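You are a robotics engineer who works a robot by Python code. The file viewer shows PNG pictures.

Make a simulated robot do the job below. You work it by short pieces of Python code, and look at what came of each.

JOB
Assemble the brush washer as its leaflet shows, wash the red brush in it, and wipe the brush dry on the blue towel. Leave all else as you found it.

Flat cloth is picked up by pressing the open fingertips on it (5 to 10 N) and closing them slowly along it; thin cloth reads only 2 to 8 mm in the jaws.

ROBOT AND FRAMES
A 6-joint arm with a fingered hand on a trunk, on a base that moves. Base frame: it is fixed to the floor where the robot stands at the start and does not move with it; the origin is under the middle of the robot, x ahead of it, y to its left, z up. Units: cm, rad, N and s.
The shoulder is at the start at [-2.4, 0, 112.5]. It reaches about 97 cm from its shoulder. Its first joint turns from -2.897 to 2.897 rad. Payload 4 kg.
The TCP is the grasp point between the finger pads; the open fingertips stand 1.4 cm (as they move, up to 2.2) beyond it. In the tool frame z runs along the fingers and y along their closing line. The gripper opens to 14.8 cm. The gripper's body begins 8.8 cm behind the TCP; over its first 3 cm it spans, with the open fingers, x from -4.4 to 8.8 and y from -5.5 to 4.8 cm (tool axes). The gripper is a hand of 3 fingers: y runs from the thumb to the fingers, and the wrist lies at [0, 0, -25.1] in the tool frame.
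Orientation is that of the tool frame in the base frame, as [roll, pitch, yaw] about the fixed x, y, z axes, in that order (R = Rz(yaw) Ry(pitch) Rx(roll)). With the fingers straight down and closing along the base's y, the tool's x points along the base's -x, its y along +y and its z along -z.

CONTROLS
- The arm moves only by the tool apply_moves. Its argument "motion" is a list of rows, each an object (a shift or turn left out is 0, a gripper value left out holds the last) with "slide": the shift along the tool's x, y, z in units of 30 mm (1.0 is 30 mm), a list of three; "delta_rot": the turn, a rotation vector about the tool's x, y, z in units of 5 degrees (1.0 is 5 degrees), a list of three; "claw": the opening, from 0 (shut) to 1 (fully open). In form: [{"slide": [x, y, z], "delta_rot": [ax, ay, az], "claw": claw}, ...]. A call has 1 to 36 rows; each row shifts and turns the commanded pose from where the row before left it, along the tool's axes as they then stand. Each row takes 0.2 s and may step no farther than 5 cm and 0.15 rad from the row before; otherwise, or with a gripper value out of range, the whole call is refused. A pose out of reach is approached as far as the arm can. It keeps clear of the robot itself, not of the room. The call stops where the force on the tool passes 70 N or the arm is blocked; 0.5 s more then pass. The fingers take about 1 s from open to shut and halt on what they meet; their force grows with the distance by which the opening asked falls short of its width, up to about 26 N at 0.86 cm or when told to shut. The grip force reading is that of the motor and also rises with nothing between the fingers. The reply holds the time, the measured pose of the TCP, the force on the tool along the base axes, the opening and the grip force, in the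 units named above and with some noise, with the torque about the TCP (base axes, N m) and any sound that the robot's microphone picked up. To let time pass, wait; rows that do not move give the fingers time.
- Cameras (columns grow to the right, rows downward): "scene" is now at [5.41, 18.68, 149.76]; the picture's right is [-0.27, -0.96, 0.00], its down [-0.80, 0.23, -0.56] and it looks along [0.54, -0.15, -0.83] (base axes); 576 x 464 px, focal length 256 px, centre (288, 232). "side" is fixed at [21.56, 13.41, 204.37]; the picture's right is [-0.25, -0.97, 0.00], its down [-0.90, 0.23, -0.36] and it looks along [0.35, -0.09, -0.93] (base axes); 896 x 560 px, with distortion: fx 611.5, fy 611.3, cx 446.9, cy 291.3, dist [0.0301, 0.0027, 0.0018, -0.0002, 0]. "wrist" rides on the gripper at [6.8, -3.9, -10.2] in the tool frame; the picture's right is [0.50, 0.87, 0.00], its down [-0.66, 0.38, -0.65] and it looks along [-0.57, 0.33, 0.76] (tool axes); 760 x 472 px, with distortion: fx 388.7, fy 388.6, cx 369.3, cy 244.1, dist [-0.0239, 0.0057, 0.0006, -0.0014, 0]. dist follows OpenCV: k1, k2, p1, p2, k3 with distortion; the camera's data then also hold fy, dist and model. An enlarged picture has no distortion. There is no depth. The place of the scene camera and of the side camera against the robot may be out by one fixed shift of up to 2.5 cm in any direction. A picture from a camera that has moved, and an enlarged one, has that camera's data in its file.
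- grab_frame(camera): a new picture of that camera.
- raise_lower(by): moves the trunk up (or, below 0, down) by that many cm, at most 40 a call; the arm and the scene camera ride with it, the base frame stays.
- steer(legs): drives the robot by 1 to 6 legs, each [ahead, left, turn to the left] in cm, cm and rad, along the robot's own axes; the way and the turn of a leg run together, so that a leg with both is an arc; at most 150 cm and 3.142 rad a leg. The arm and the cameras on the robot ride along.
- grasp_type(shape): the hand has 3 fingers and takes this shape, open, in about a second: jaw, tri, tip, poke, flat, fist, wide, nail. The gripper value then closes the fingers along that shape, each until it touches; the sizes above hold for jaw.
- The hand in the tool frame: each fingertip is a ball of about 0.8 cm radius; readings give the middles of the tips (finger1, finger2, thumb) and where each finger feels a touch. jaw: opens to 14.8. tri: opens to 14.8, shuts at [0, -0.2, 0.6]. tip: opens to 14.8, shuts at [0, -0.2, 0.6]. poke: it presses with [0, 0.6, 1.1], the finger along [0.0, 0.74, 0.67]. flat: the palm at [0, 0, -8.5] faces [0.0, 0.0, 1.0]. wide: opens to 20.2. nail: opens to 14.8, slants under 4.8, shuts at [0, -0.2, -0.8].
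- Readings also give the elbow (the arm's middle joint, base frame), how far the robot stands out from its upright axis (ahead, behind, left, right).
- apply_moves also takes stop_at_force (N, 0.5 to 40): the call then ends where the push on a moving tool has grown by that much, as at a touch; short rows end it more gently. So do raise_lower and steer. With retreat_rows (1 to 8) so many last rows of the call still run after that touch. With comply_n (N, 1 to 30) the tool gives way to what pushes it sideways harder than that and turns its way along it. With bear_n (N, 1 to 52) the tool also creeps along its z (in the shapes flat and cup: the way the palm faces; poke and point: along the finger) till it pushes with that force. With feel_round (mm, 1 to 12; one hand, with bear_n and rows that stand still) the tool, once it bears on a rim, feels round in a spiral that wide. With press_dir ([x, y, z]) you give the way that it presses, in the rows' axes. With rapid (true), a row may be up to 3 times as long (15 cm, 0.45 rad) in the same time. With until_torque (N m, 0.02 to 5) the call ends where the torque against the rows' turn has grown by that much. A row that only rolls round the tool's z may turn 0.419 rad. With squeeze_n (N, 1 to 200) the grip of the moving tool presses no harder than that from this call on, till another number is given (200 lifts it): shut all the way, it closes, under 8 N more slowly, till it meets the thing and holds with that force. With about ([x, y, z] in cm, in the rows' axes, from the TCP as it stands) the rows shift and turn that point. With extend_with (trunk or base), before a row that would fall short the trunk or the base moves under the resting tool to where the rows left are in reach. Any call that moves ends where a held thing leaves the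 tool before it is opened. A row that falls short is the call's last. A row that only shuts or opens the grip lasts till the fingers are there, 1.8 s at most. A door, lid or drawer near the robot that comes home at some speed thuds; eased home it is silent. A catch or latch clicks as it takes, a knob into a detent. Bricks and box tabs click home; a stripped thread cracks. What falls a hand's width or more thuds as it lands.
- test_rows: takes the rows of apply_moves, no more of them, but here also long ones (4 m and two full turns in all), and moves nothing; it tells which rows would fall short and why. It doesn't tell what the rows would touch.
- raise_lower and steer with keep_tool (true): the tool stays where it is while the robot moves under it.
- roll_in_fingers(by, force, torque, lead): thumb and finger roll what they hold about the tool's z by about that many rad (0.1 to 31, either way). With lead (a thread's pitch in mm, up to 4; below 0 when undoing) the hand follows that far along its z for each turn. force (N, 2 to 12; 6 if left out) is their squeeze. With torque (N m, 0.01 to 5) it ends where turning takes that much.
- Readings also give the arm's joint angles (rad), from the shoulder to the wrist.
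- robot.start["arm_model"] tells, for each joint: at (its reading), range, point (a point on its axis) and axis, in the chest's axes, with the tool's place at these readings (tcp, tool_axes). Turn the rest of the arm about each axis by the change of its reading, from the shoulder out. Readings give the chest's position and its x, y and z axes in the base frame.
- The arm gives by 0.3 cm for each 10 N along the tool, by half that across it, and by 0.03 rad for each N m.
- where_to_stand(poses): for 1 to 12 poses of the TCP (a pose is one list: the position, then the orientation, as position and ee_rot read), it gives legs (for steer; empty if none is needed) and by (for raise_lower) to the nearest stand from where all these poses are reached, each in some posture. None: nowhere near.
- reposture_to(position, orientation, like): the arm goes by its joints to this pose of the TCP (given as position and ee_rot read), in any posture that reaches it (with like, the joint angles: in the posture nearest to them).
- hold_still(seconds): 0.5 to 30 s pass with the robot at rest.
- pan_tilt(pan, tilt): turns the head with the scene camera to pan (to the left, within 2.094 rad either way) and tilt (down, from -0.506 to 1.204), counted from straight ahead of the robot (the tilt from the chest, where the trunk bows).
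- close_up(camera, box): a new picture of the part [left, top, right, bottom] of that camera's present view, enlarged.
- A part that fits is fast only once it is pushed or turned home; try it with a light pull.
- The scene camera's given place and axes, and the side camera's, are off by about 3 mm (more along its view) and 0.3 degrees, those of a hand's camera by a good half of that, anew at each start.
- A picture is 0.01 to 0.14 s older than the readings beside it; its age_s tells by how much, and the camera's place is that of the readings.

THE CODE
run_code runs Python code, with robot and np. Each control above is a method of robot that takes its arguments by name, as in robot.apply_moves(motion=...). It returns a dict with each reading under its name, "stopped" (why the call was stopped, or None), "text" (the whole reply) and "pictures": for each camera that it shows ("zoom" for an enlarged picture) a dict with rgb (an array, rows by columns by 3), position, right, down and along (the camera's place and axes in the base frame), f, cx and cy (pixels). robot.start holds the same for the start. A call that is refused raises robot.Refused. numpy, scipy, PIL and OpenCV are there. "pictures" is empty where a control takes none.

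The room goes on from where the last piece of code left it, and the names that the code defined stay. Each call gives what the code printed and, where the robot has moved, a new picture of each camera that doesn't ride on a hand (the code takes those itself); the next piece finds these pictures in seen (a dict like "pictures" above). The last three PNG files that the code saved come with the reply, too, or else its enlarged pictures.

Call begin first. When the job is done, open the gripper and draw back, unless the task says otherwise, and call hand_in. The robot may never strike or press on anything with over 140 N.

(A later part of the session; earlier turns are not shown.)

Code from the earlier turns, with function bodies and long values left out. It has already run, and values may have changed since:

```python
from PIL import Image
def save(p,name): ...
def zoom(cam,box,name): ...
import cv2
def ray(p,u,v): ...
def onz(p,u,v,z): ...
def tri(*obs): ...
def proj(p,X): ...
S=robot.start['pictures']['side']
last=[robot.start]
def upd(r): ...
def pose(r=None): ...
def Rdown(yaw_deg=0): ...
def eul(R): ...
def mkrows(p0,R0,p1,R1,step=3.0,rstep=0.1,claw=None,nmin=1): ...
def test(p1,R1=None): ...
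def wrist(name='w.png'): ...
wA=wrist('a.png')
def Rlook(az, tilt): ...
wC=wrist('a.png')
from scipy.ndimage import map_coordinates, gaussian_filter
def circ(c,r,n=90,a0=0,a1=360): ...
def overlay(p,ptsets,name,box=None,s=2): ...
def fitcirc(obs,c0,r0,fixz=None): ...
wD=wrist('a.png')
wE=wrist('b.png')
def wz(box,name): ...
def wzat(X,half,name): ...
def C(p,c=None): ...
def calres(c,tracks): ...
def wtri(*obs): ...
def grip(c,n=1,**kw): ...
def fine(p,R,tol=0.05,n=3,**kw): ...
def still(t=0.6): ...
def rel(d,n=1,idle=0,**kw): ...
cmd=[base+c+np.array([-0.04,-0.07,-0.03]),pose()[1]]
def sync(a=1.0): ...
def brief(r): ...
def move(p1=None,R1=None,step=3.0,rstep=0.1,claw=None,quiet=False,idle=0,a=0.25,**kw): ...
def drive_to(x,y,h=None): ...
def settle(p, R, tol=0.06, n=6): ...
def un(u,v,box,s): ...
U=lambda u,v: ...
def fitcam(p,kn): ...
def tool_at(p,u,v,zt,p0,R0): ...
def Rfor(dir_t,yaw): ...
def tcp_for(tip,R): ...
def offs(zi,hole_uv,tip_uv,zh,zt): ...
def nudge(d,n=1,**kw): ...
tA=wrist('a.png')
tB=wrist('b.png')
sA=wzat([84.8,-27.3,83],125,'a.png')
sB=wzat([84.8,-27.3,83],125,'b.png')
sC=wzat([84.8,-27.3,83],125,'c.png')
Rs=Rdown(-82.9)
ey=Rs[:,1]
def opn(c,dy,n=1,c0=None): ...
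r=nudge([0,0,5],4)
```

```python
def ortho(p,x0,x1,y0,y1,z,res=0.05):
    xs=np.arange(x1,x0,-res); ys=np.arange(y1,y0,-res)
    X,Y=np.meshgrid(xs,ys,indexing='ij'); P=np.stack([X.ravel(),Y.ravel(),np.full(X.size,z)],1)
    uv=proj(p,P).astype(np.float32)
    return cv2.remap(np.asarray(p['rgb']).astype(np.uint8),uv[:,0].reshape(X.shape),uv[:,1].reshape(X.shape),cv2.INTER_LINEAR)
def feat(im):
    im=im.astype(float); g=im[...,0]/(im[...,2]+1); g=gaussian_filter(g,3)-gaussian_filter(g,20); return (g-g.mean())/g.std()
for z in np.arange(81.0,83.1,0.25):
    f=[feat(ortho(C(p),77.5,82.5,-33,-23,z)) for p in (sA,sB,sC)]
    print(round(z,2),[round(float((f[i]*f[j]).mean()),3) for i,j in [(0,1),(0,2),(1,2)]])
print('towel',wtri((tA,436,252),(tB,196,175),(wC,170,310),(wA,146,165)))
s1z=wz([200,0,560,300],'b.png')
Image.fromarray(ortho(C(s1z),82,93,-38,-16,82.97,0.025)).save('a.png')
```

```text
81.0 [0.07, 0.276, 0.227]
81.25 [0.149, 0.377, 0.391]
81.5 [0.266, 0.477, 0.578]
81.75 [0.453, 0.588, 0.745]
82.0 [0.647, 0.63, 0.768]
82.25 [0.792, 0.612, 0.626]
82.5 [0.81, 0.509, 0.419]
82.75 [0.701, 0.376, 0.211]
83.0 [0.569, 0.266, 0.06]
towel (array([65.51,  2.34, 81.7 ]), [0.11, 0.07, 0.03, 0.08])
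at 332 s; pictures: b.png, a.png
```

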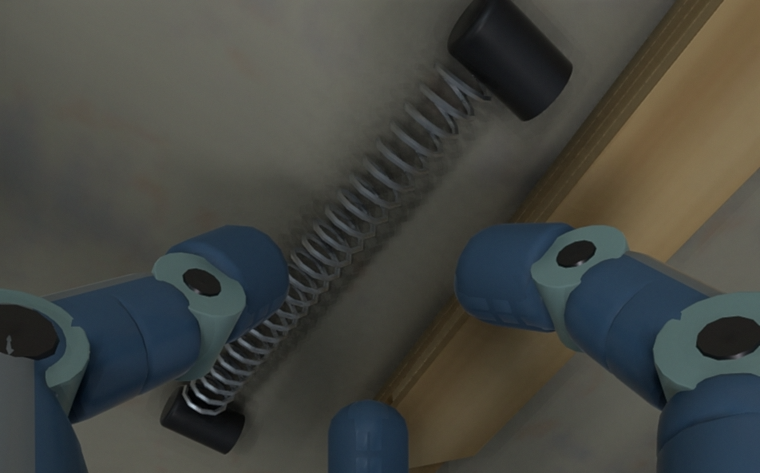

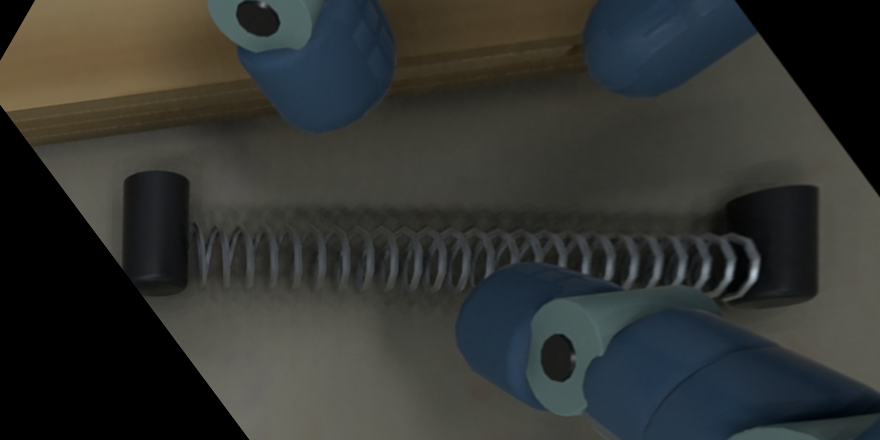

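```python
Rs=Rdown(-91)
G=np.array([86.46,-26.1,83.75])+Rs@np.array([0,0.55,0]); print(G)
grip(0.33,3)
move([G[0],G[1],86.5],Rs,step=1)
r=move(G,Rs,step=0.4,stop_at_force=4); still(0.5); brief(last[0])
w1=wrist('a.png')
r=grip(0.25,4); r=grip(0.19,5); w2=wrist('b.png')
```

```text
[ 87.01 -26.11  83.75]
t 333.4 p [ 87.25 -25.49  89.02] rot [3.138, 0.0, 1.691] F [-0.1, -0.11, -0.3] T [0.0, 0.01, -0.02] gap 4.72 gf 0.0 
   tips [[2.78, 1.63, 0.58], [-2.81, 1.57, 0.58], [0.01, -3.23, 0.62]] {}
t 334.5 p [ 86.91 -26.02  86.31] rot [-3.139, -0.001, 1.556] F [0.1, -0.8, -0.2] T [-0.03, 0.02, -0.02] gap 4.73 gf 0.1 
t 336.2 p [ 87.03 -26.15  83.62] rot [-3.139, -0.001, 1.558] F [-0.1, 0.8, 0.1] T [0.0, 0.04, 0.0] gap 4.73 gf 0.0 
t 336.7 p [ 87.03 -26.15  83.66] rot [-3.139, -0.001, 1.558] F [-0.29, -0.05, 0.32] T [0.04, -0.01, 0.02] gap 4.73 gf 0.1 
t 337.9 p [ 87.03 -26.15  83.66] rot [-3.139, -0.001, 1.558] F [0.02, 0.02, 0.16] T [-0.01, -0.02, 0.03] gap 3.67 gf 0.0 
   tips [[2.32, 1.23, 0.62], [-2.28, 1.28, 0.52], [-0.01, -2.71, 0.63]] {}
t 340.0 p [ 87.02 -26.15  83.67] rot [-3.139, -0.001, 1.558] F [-0.04, -0.13, 0.47] T [0.0, 0.0, -0.04] gap 2.61 gf 0.8 
   tips [[1.64, 1.01, 0.51], [-1.59, 1.0, 0.5], [0.05, -2.07, 0.6]] {'touch': [None, None, [-0.05, -1.41, 0.78]]}
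at 340 s; pictures: scene, side, a.png, b.png
```

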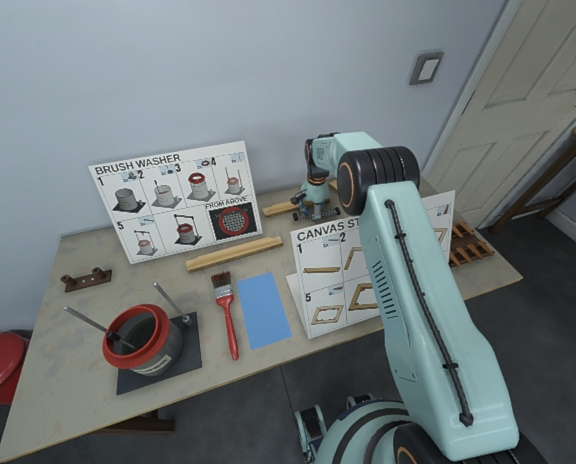

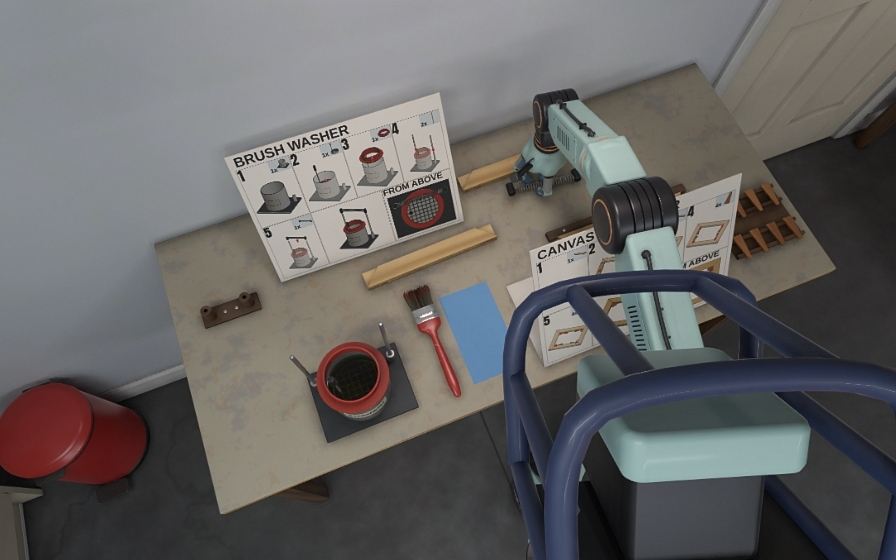

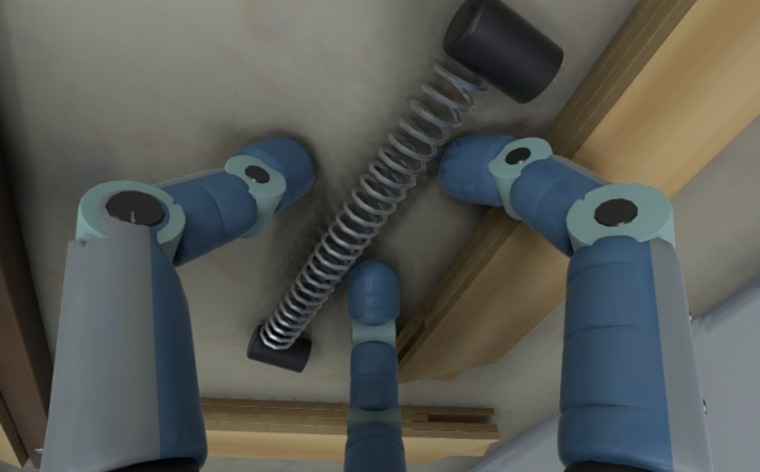

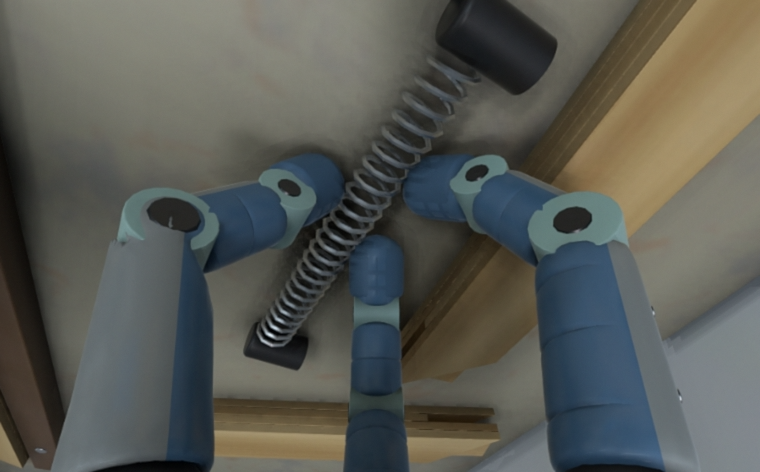

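```python
r=grip(0.15,5,squeeze_n=10); w3=wrist('a.png')
r=still(1.0); brief(r); print(r['fingertips'],r.get('touch'))
```

```text
t 341.7 p [ 87.03 -26.05  83.63] rot [-3.139, -0.001, 1.558] F [0.14, -0.05, 0.71] T [0.03, -0.03, -0.01] gap 2.36 gf 4.1 
   tips [[1.37, 0.87, 0.39], [-1.2, 0.94, 0.4], [0.03, -2.0, 0.53]] {'touch': [[1.43, 0.17, 0.64], [-1.22, 0.21, 0.59], [0.02, -1.4, 0.66]]}
t 342.7 p [ 87.02 -26.05  83.62] rot [-3.139, -0.001, 1.558] F [-0.26, -0.19, 0.75] T [0.0, 0.0, 0.0] gap 2.32 gf 3.0 
[[1.15, 0.92, 0.43], [-1.05, 0.94, 0.44], [-0.03, -1.92, 0.53]] [[1.12, 0.18, 0.66], [-1.11, 0.22, 0.58], [-0.05, -1.26, 0.72]]
at 343 s; pictures: scene, side, a.png
```

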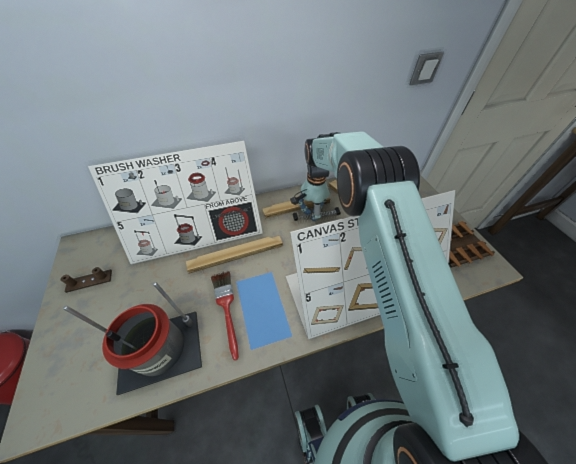

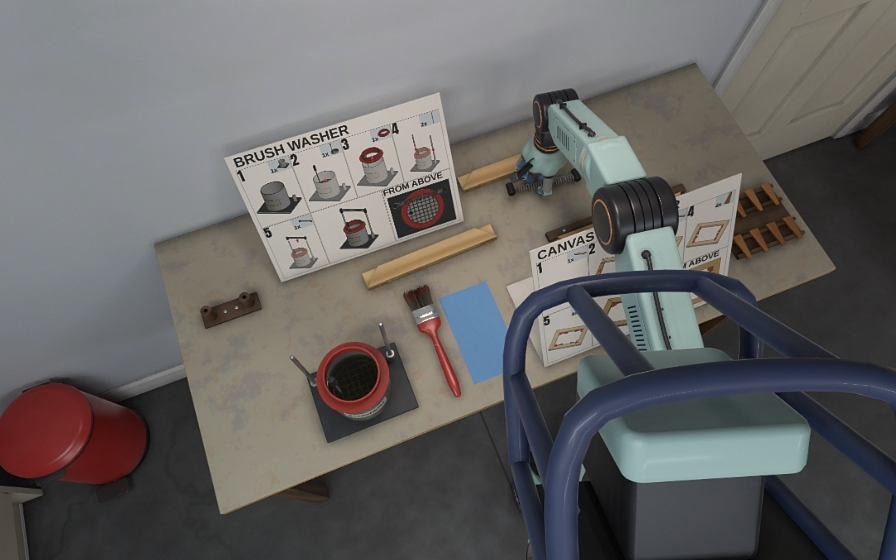

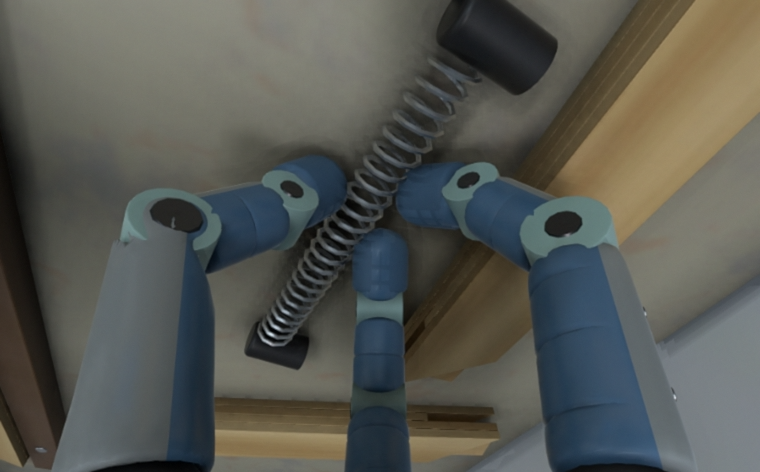

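```python
r=grip(0.115,5,squeeze_n=10); 
r=still(1.5); brief(r); print(r['fingertips'],r.get('touch')); w3=wrist('a.png')
```

```text
t 343.9 p [ 87.01 -26.05  83.64] rot [-3.139, -0.001, 1.558] F [-0.16, 0.03, 1.56] T [-0.02, 0.03, 0.04] gap 2.0 gf 9.3 
   tips [[0.69, 0.77, 0.24], [-0.75, 0.81, 0.24], [0.02, -1.84, 0.67]] {'touch': [[0.56, 0.27, 0.44], [-0.57, 0.32, 0.54], [0.01, -1.33, 0.63]]}
t 345.4 p [ 87.   -26.05  83.64] rot [-3.139, -0.001, 1.558] F [-0.48, 0.0, 1.58] T [0.01, 0.02, 0.03] gap 2.0 gf 9.2 
[[0.81, 0.76, 0.1], [-0.75, 0.81, 0.24], [-0.03, -1.93, 0.59]] [[0.63, 0.24, 0.54], [-0.47, 0.38, 0.44], [0.01, -1.38, 0.7]]
at 345 s; pictures: scene, side, a.png
```

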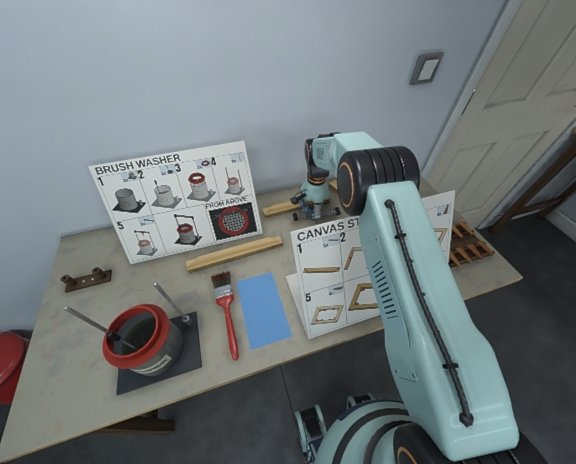

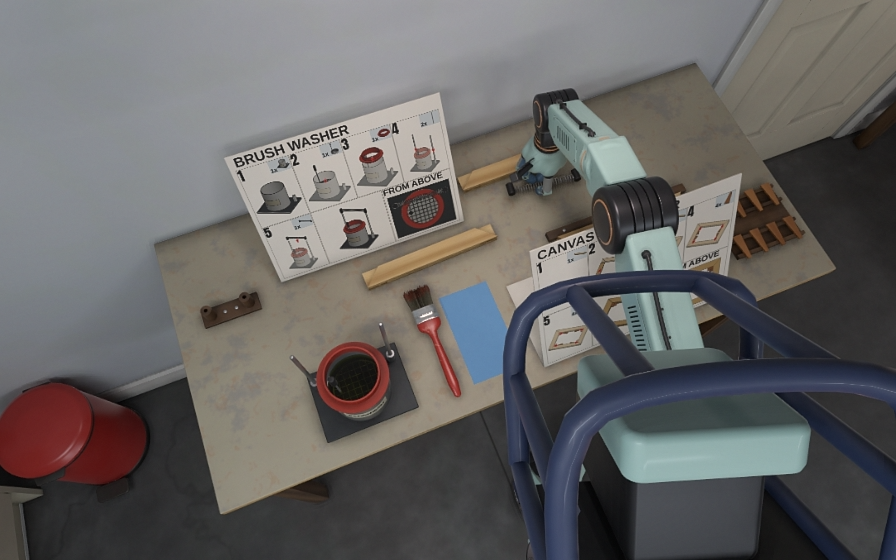

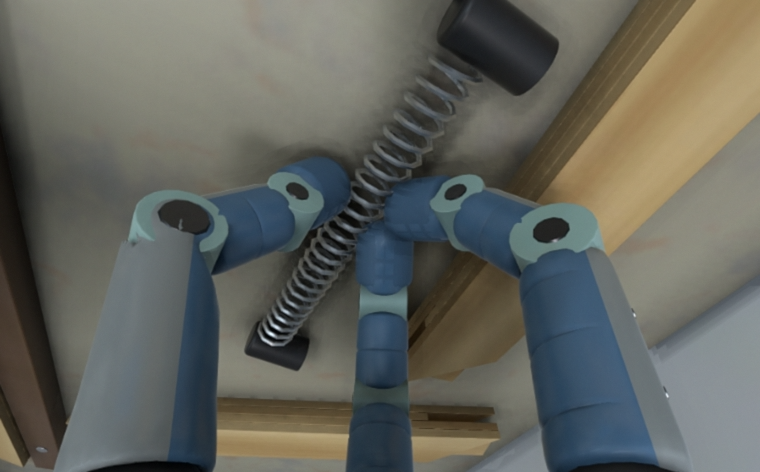

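```python
r=nudge([0,0,1.0],6); r=still(1.0); brief(r); print(r['fingertips'],r.get('touch')); w4=wrist('a.png')
r=nudge([0,0,2.0],5); r=still(2.0); brief(r); print(r['fingertips'],r.get('touch')); w5=wrist('b.png')
```

```text
t 347.1 p [ 86.99 -26.09  84.67] rot [-3.139, -0.001, 1.558] F [0.0, -1.0, -0.4] T [-0.01, 0.0, 0.02] gap 1.9 gf 6.9 
t 348.1 p [ 87.   -26.09  84.67] rot [-3.139, -0.001, 1.558] F [-0.25, -0.27, -0.25] T [0.01, -0.02, 0.0] gap 1.87 gf 6.5 
[[0.78, 0.85, 0.3], [-0.74, 0.77, 0.36], [-0.03, -1.93, 0.59]] [[0.73, 0.36, 0.55], [-0.58, 0.27, 0.56], [-0.01, -1.22, 0.69]]
t 349.5 p [ 87.07 -26.17  86.68] rot [-3.139, -0.001, 1.558] F [-0.5, 0.0, -1.2] T [0.0, 0.01, 0.0] gap 1.85 gf 3.8 
t 351.5 p [ 87.06 -26.17  86.69] rot [-3.139, -0.001, 1.558] F [0.04, 0.12, 0.01] T [0.01, -0.01, -0.01] gap 1.74 gf 0.0 
[[1.41, 0.81, 0.42], [-1.31, 0.83, 0.55], [-0.01, -1.61, 0.68]] None
at 351 s; pictures: scene, side, a.png, b.png
```

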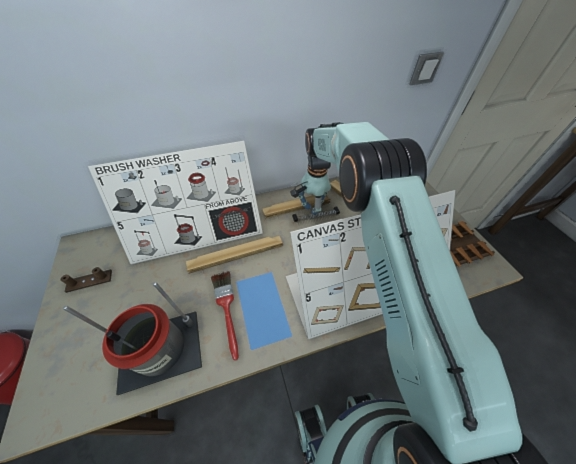

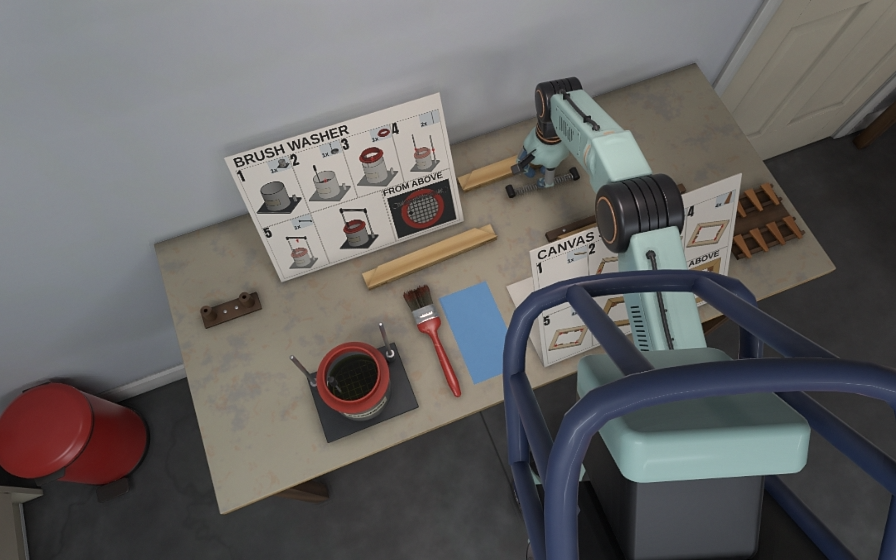

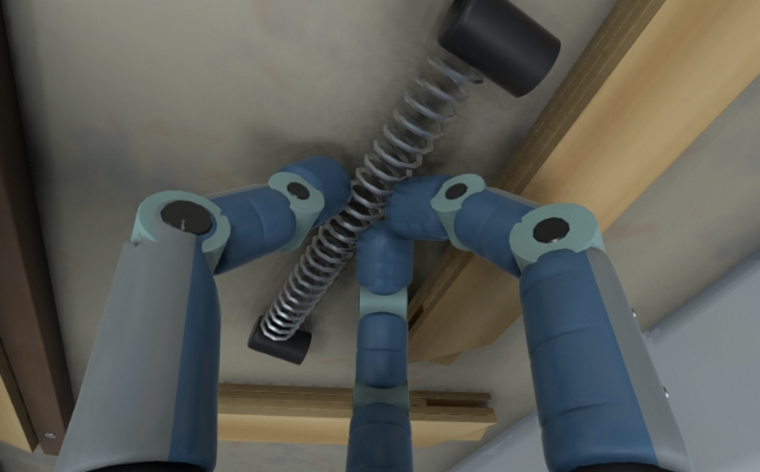

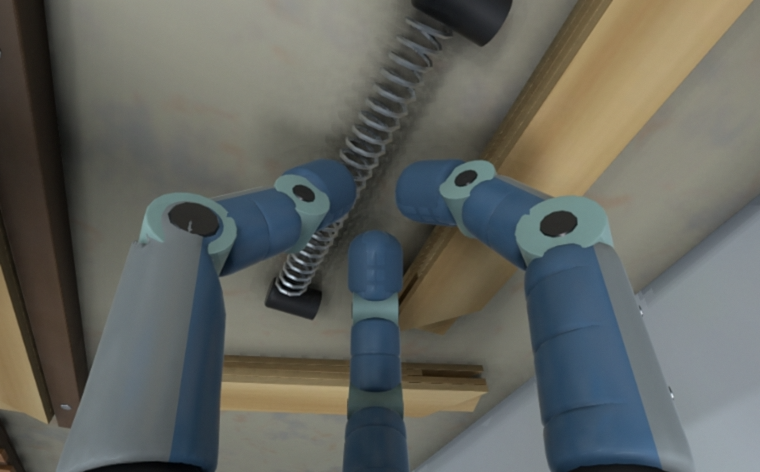

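```python
move([86,-26,96],Rs,step=2)
ims=[]
for sh in ('tip','nail','tri'):
    r=upd(robot.grasp_type(shape=sh)); print(sh,r['finger_gap'],r['fingertips'])
    for c in (0.45,0.3,0.2,0.1,0.0):
        r=upd(robot.apply_moves(motion=[{'claw':c},{},{},{}])); print('  ',c,r['finger_gap'],r['grip_force'],r['fingertips'])
        if c in (0.2,0.0): ims.append(cv2.resize(robot.grab_frame(camera='wrist')['pictures']['wrist']['rgb'].astype(np.uint8),None,fx=0.7,fy=0.7))
Image.fromarray(np.vstack([np.hstack(ims[i:i+2]) for i in (0,2,4)])).save('a.png')
```

```text
t 352.1 p [ 87.11 -26.14  86.73] rot [-3.139, -0.001, 1.558] F [0.7, 0.0, 0.7] T [0.03, 0.03, 0.01] gap 1.74 gf 0.0 STOP: stopped in row 2: the held thing left the tool; the commanded pose is now the measured one
tip 13.78 [[6.92, 3.95, 0.69], [-6.79, 3.88, 0.7], [0.0, -7.81, 0.74]]
   0.45 6.72 0.0 [[3.59, 2.11, 0.61], [-3.59, 1.99, 0.53], [0.01, -4.08, 0.59]]
   0.3 4.27 0.1 [[2.61, 1.5, 0.65], [-2.61, 1.65, 0.6], [0.03, -2.93, 0.58]]
   0.2 2.99 0.0 [[2.03, 1.1, 0.52], [-2.05, 1.22, 0.61], [-0.01, -2.37, 0.58]]
   0.1 1.53 0.0 [[1.29, 0.63, 0.45], [-1.3, 0.72, 0.59], [0.05, -1.65, 0.52]]
   0.0 0.01 9.3 [[0.63, 0.36, 0.61], [-0.57, 0.44, 0.57], [-0.08, -0.48, 0.59]]
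nail 14.09 [[6.6, 3.76, 0.89], [-6.77, 3.95, 0.79], [0.0, -7.87, 0.8]]
   0.45 6.64 0.0 [[3.62, 2.15, 0.32], [-3.61, 2.12, 0.19], [-0.03, -4.1, 0.17]]
   0.3 4.33 0.0 [[2.59, 1.52, -0.88], [-2.53, 1.52, -0.82], [-0.04, -2.96, -0.82]]
   0.2 2.91 0.0 [[1.86, 1.06, -0.8], [-1.91, 1.14, -0.87], [-0.03, -2.25, -0.9]]
   0.1 1.47 0.1 [[1.26, 0.8, -0.81], [-1.28, 0.8, -0.92], [-0.01, -1.5, -0.8]]
   0.0 0.0 10.2 [[0.64, 0.37, -0.76], [-0.63, 0.44, -0.83], [0.02, -0.57, -0.85]]
tri 14.07 [[6.39, 3.69, 0.75], [-6.67, 3.81, 0.91], [-0.03, -7.79, 0.79]]
   0.45 6.66 0.1 [[3.59, 2.2, 0.49], [-3.55, 1.89, 0.61], [0.06, -4.03, 0.62]]
   0.3 4.52 0.1 [[2.57, 1.52, 0.64], [-2.58, 1.47, 0.6], [0.0, -3.01, 0.53]]
   0.2 2.98 0.0 [[2.07, 1.08, 0.58], [-1.91, 1.13, 0.62], [0.0, -2.26, 0.62]]
   0.1 1.66 0.1 [[1.42, 0.76, 0.59], [-1.31, 0.75, 0.66], [0.04, -1.49, 0.6]]
   0.0 0.01 9.9 [[0.6, 0.36, 0.62], [-0.57, 0.29, 0.51], [-0.06, -0.54, 0.62]]
at 382 s; pictures: scene, side, a.png
```

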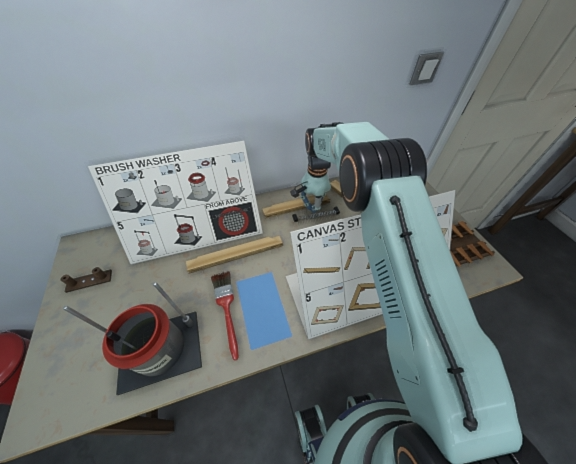

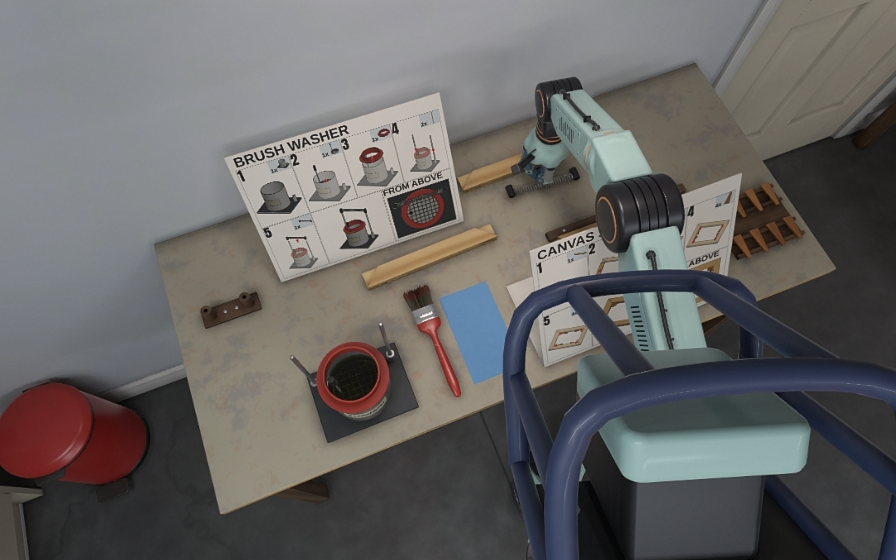

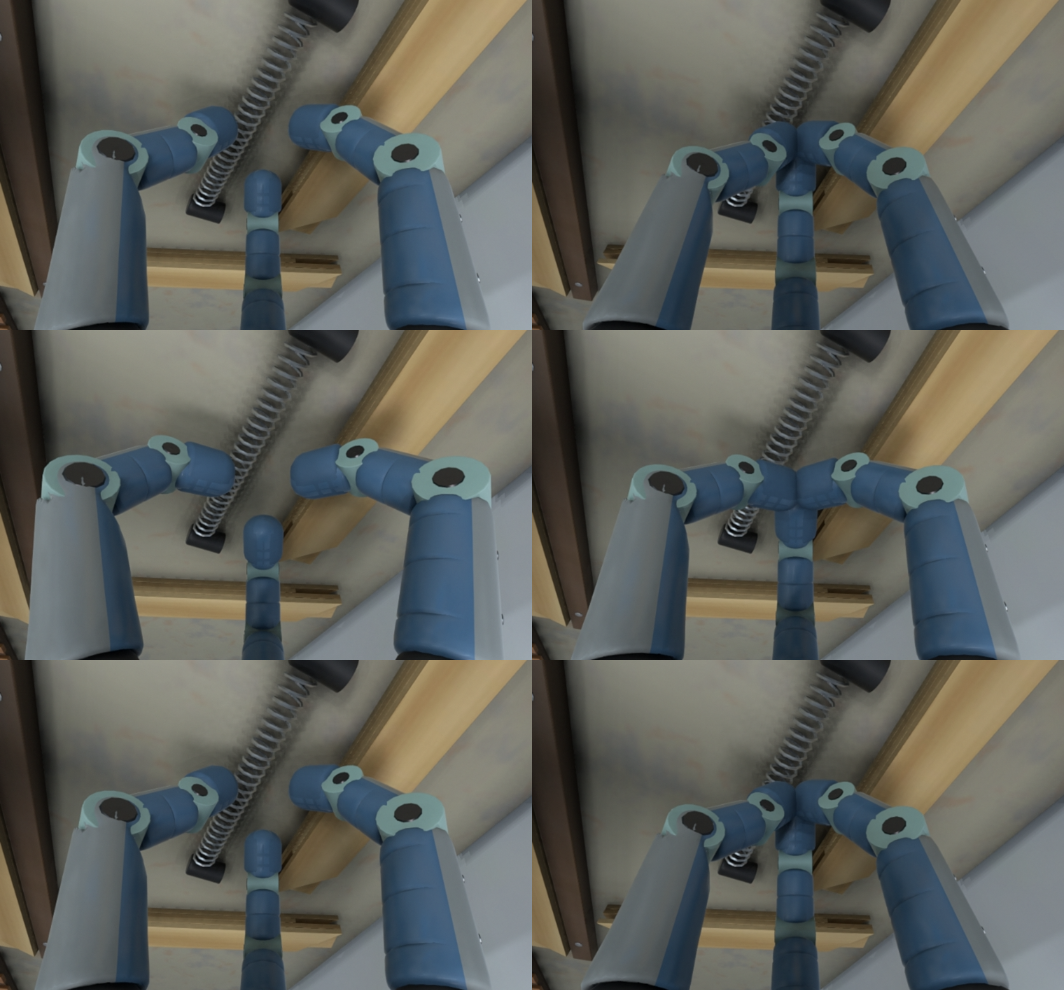

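```python
r=move([86.5,-26.5,93],Rs,step=2)
assert not r['stopped']
r=upd(robot.grasp_type(shape='jaw')); 
grip(0.55,3); still(0.5)
s1=wrist('b.png')
Image.fromarray(ortho(C(s1),82,93,-38,-16,82.87,0.025)).save('a.png')
Sn=robot.grab_frame(camera='side')['pictures']['side']
Image.fromarray(np.vstack([S['rgb'][100:260,440:700],Sn['rgb'][100:260,440:700]]).astype(np.uint8)).resize((780,960)).save('c.png')
```

```text
t 383.0 p [ 86.3 -26.5  93. ] rot [-3.139, -0.001, 1.558] F [0.0, 0.3, 0.4] T [0.01, -0.01, 0.02] gap 0.01 gf 10.1 
t 386.1 p [ 86.3  -26.49  92.98] rot [-3.139, -0.001, 1.558] F [-0.08, 0.03, 0.02] T [0.02, 0.01, 0.0] gap 8.06 gf 0.0 
   tips [[4.16, 2.38, 0.53], [-4.25, 2.42, 0.56], [-0.02, -4.76, 0.56]] {}
at 387 s; pictures: scene, side, b.png, a.png, c.png
```

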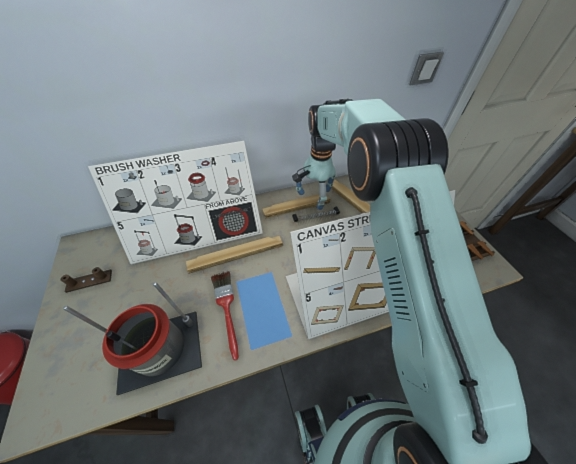

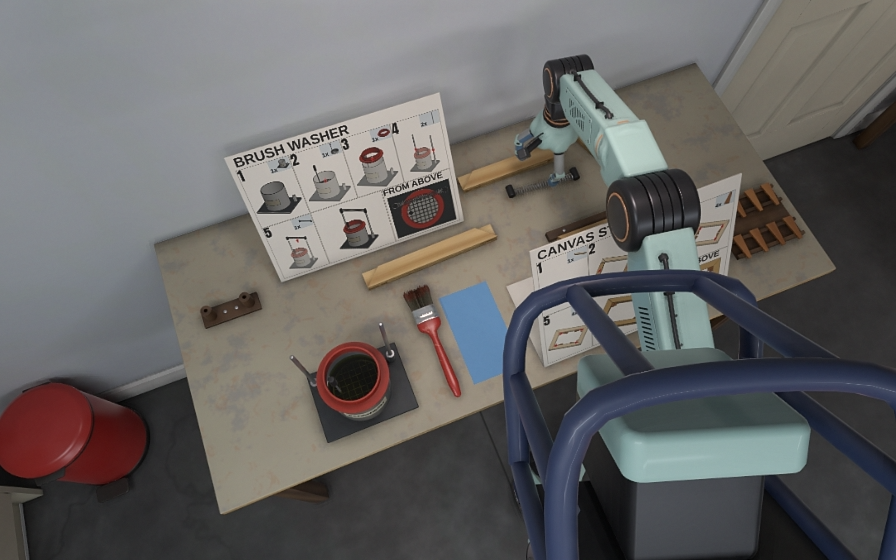

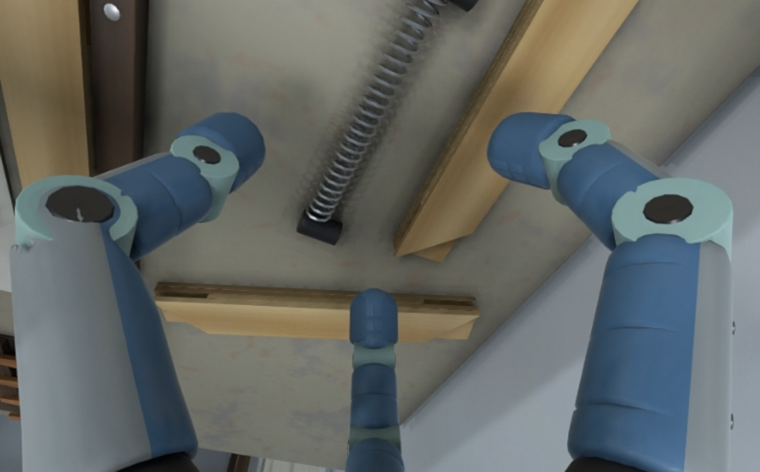

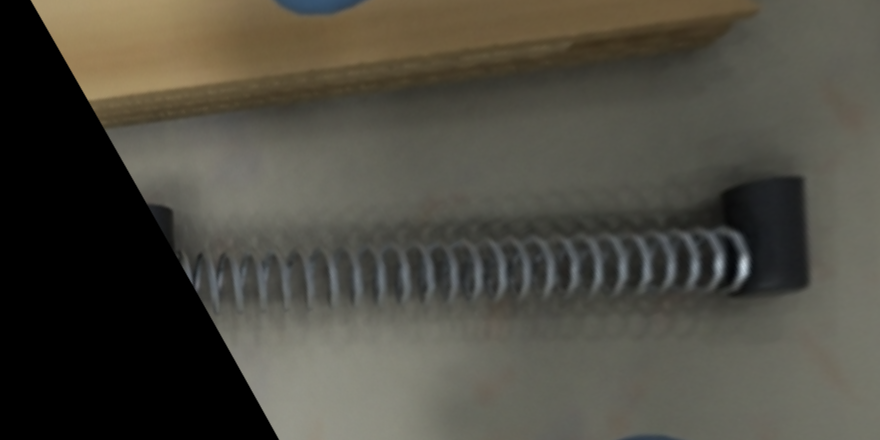

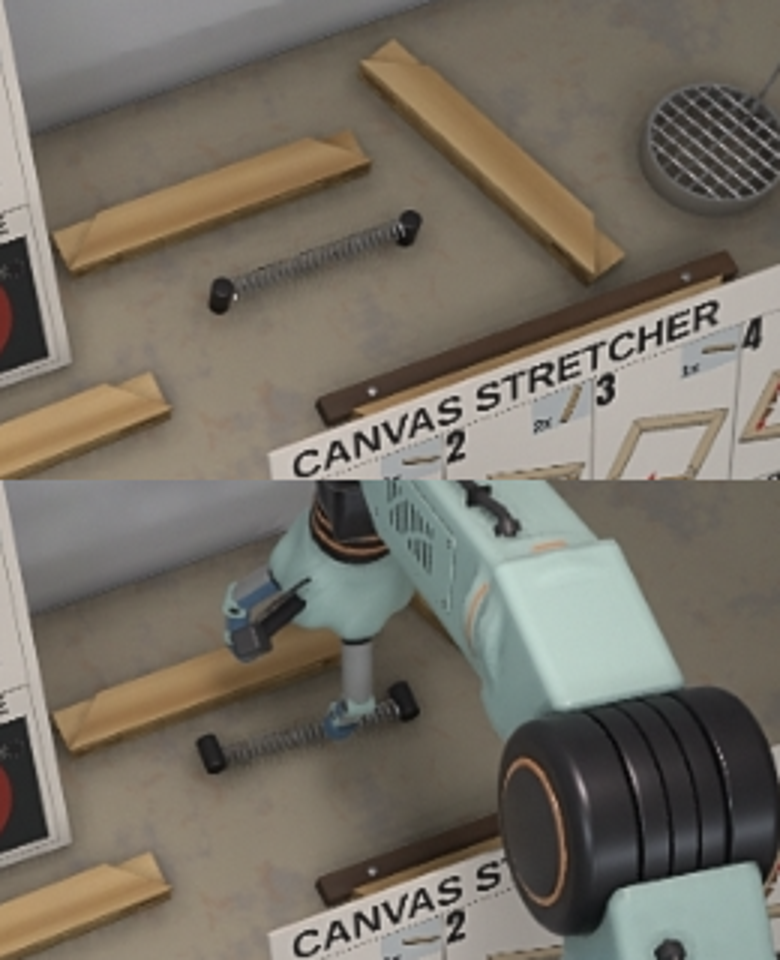

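```python
Rs=Rdown(-87.5)
G=np.array([86.2,-27.3,83.7])+Rs@np.array([0,0.55,0]); print(G)
grip(0.28,4)
r=move([G[0],G[1],86.5],Rs,step=1.5); assert not r['stopped']
r=move(G+[0,0,0.15],Rs,step=0.4,stop_at_force=4); still(0.5)
w1=wrist('a.png')
r=upd(robot.apply_moves(motion=[{}]*8,bear_n=5)); brief(r); print(r['fingertips'],r.get('touch'))
r=upd(robot.apply_moves(motion=[{'claw':0.0}]+[{}]*8,bear_n=5,squeeze_n=14)); brief(r); print(r['fingertips'],r.get('touch')); sync()
w2=wrist('b.png')
```

```text
[ 86.75 -27.28  83.7 ]
t 388.3 p [ 86.3  -26.49  92.98] rot [-3.139, -0.001, 1.558] F [0.11, 0.01, 0.26] T [-0.01, -0.03, 0.02] gap 4.08 gf 0.1 
   tips [[2.49, 1.38, 0.51], [-2.4, 1.38, 0.61], [0.01, -2.89, 0.58]] {}
t 389.8 p [ 86.74 -27.38  86.46] rot [-3.14, -0.002, 1.616] F [-0.5, 0.2, 0.2] T [-0.01, 0.04, 0.01] gap 4.07 gf 0.1 
t 391.5 p [ 86.73 -27.33  83.89] rot [-3.14, -0.002, 1.616] F [-0.2, -0.5, 0.6] T [0.02, 0.0, 0.03] gap 4.07 gf 0.1 
t 394.0 p [ 86.72 -27.3   83.55] rot [3.141, 0.0, 1.616] F [-0.1, 0.64, 3.78] T [-0.03, 0.01, 0.04] gap 4.16 gf 0.2 
[[2.49, 1.38, 0.51], [-2.4, 1.38, 0.61], [0.01, -2.89, 0.58]] [[2.34, 1.37, 1.51], [-2.28, 1.29, 1.53], [0.01, -3.08, 1.55]]
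t 396.3 p [ 86.68 -27.34  83.57] rot [-3.14, 0.0, 1.616] F [0.25, -0.36, 5.25] T [0.0, 0.13, 0.0] gap 1.5 gf 14.2 
[[0.62, 0.53, 0.46], [-0.6, 0.56, 0.45], [0.01, -2.33, 0.57]] [[0.36, 0.22, 0.66], [-0.3, 0.21, 0.52], [0.01, -2.04, 0.98]]
at 396 s; pictures: scene, side, a.png, b.png
```

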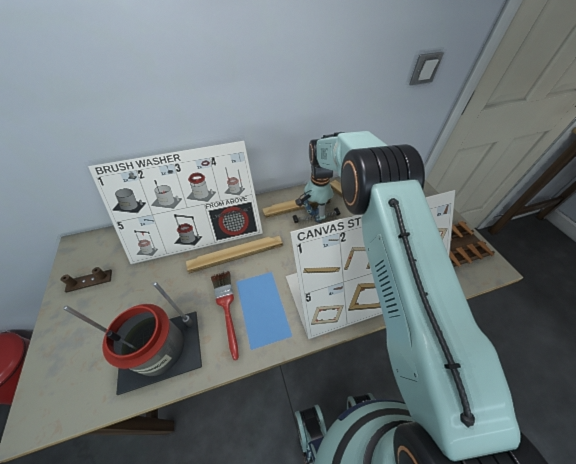

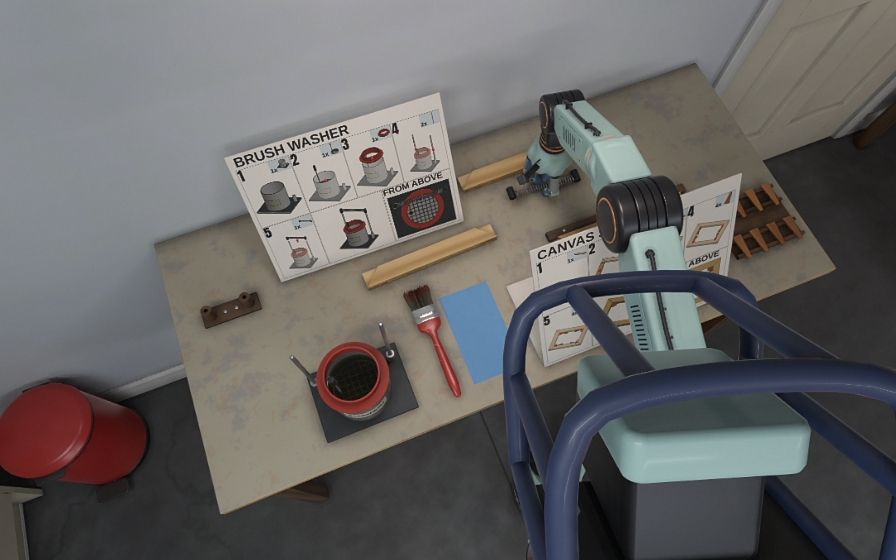

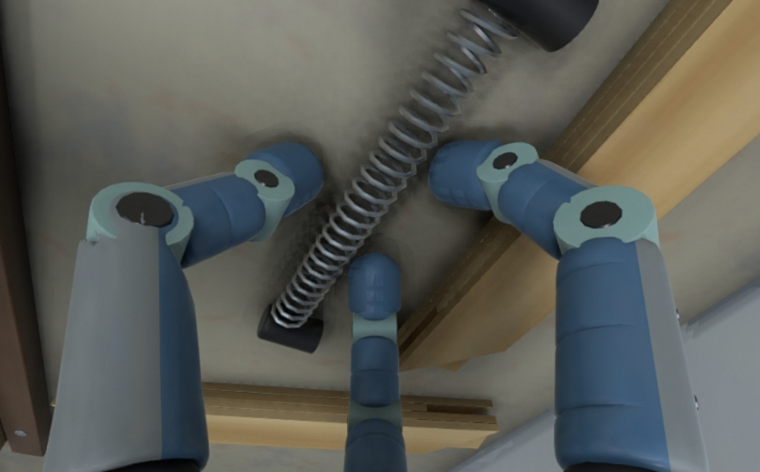

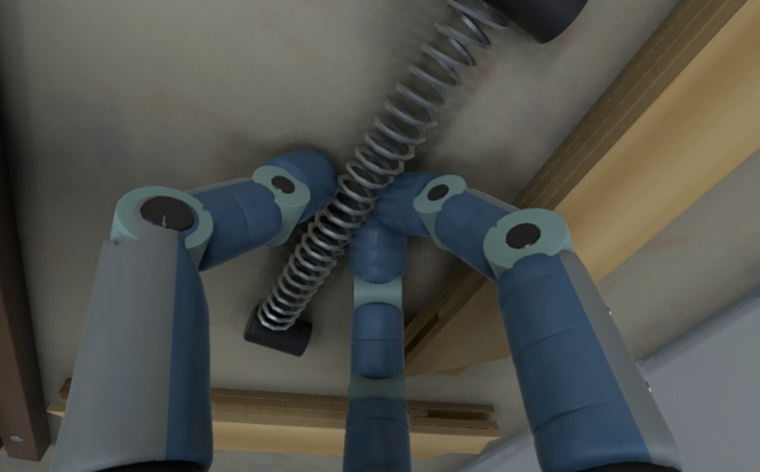

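```python
r=nudge([0,0,1.1],5); print(r['fingertips'],r.get('touch')); w3=wrist('a.png')
for i in range(3):
    r=still(1.5); brief(r); print(r['fingertips'],r.get('touch'))
w4=wrist('b.png')
```

```text
t 397.8 p [ 86.85 -27.2   84.42] rot [-3.14, -0.002, 1.616] F [0.1, 0.5, -0.8] T [0.04, -0.03, -0.01] gap 1.46 gf 13.7 
[[0.56, 0.49, 0.44], [-0.51, 0.47, 0.45], [0.09, -2.1, 0.6]] [None, None, [0.01, -1.65, 0.72]]
t 399.3 p [ 86.83 -27.25  84.41] rot [-3.14, -0.002, 1.616] F [0.08, 0.02, -0.59] T [0.02, -0.03, -0.03] gap 1.46 gf 13.8 
[[0.56, 0.49, 0.44], [-0.51, 0.47, 0.45], [0.09, -2.1, 0.6]] [None, None, [0.01, -1.75, 0.77]]
t 400.8 p [ 86.83 -27.25  84.41] rot [-3.14, -0.002, 1.616] F [-0.06, -0.19, -0.49] T [-0.01, -0.02, 0.0] gap 1.46 gf 13.9 
[[0.56, 0.49, 0.44], [-0.51, 0.47, 0.45], [0.09, -2.1, 0.6]] [None, None, [-0.07, -1.75, 0.7]]
t 402.3 p [ 86.83 -27.24  84.41] rot [-3.14, -0.002, 1.616] F [-0.16, 0.16, -0.55] T [0.02, 0.03, -0.02] gap 1.46 gf 14.3 
[[0.56, 0.49, 0.44], [-0.51, 0.47, 0.45], [0.09, -2.1, 0.6]] [None, None, [0.03, -1.7, 0.73]]
at 402 s; pictures: scene, side, a.png, b.png
```

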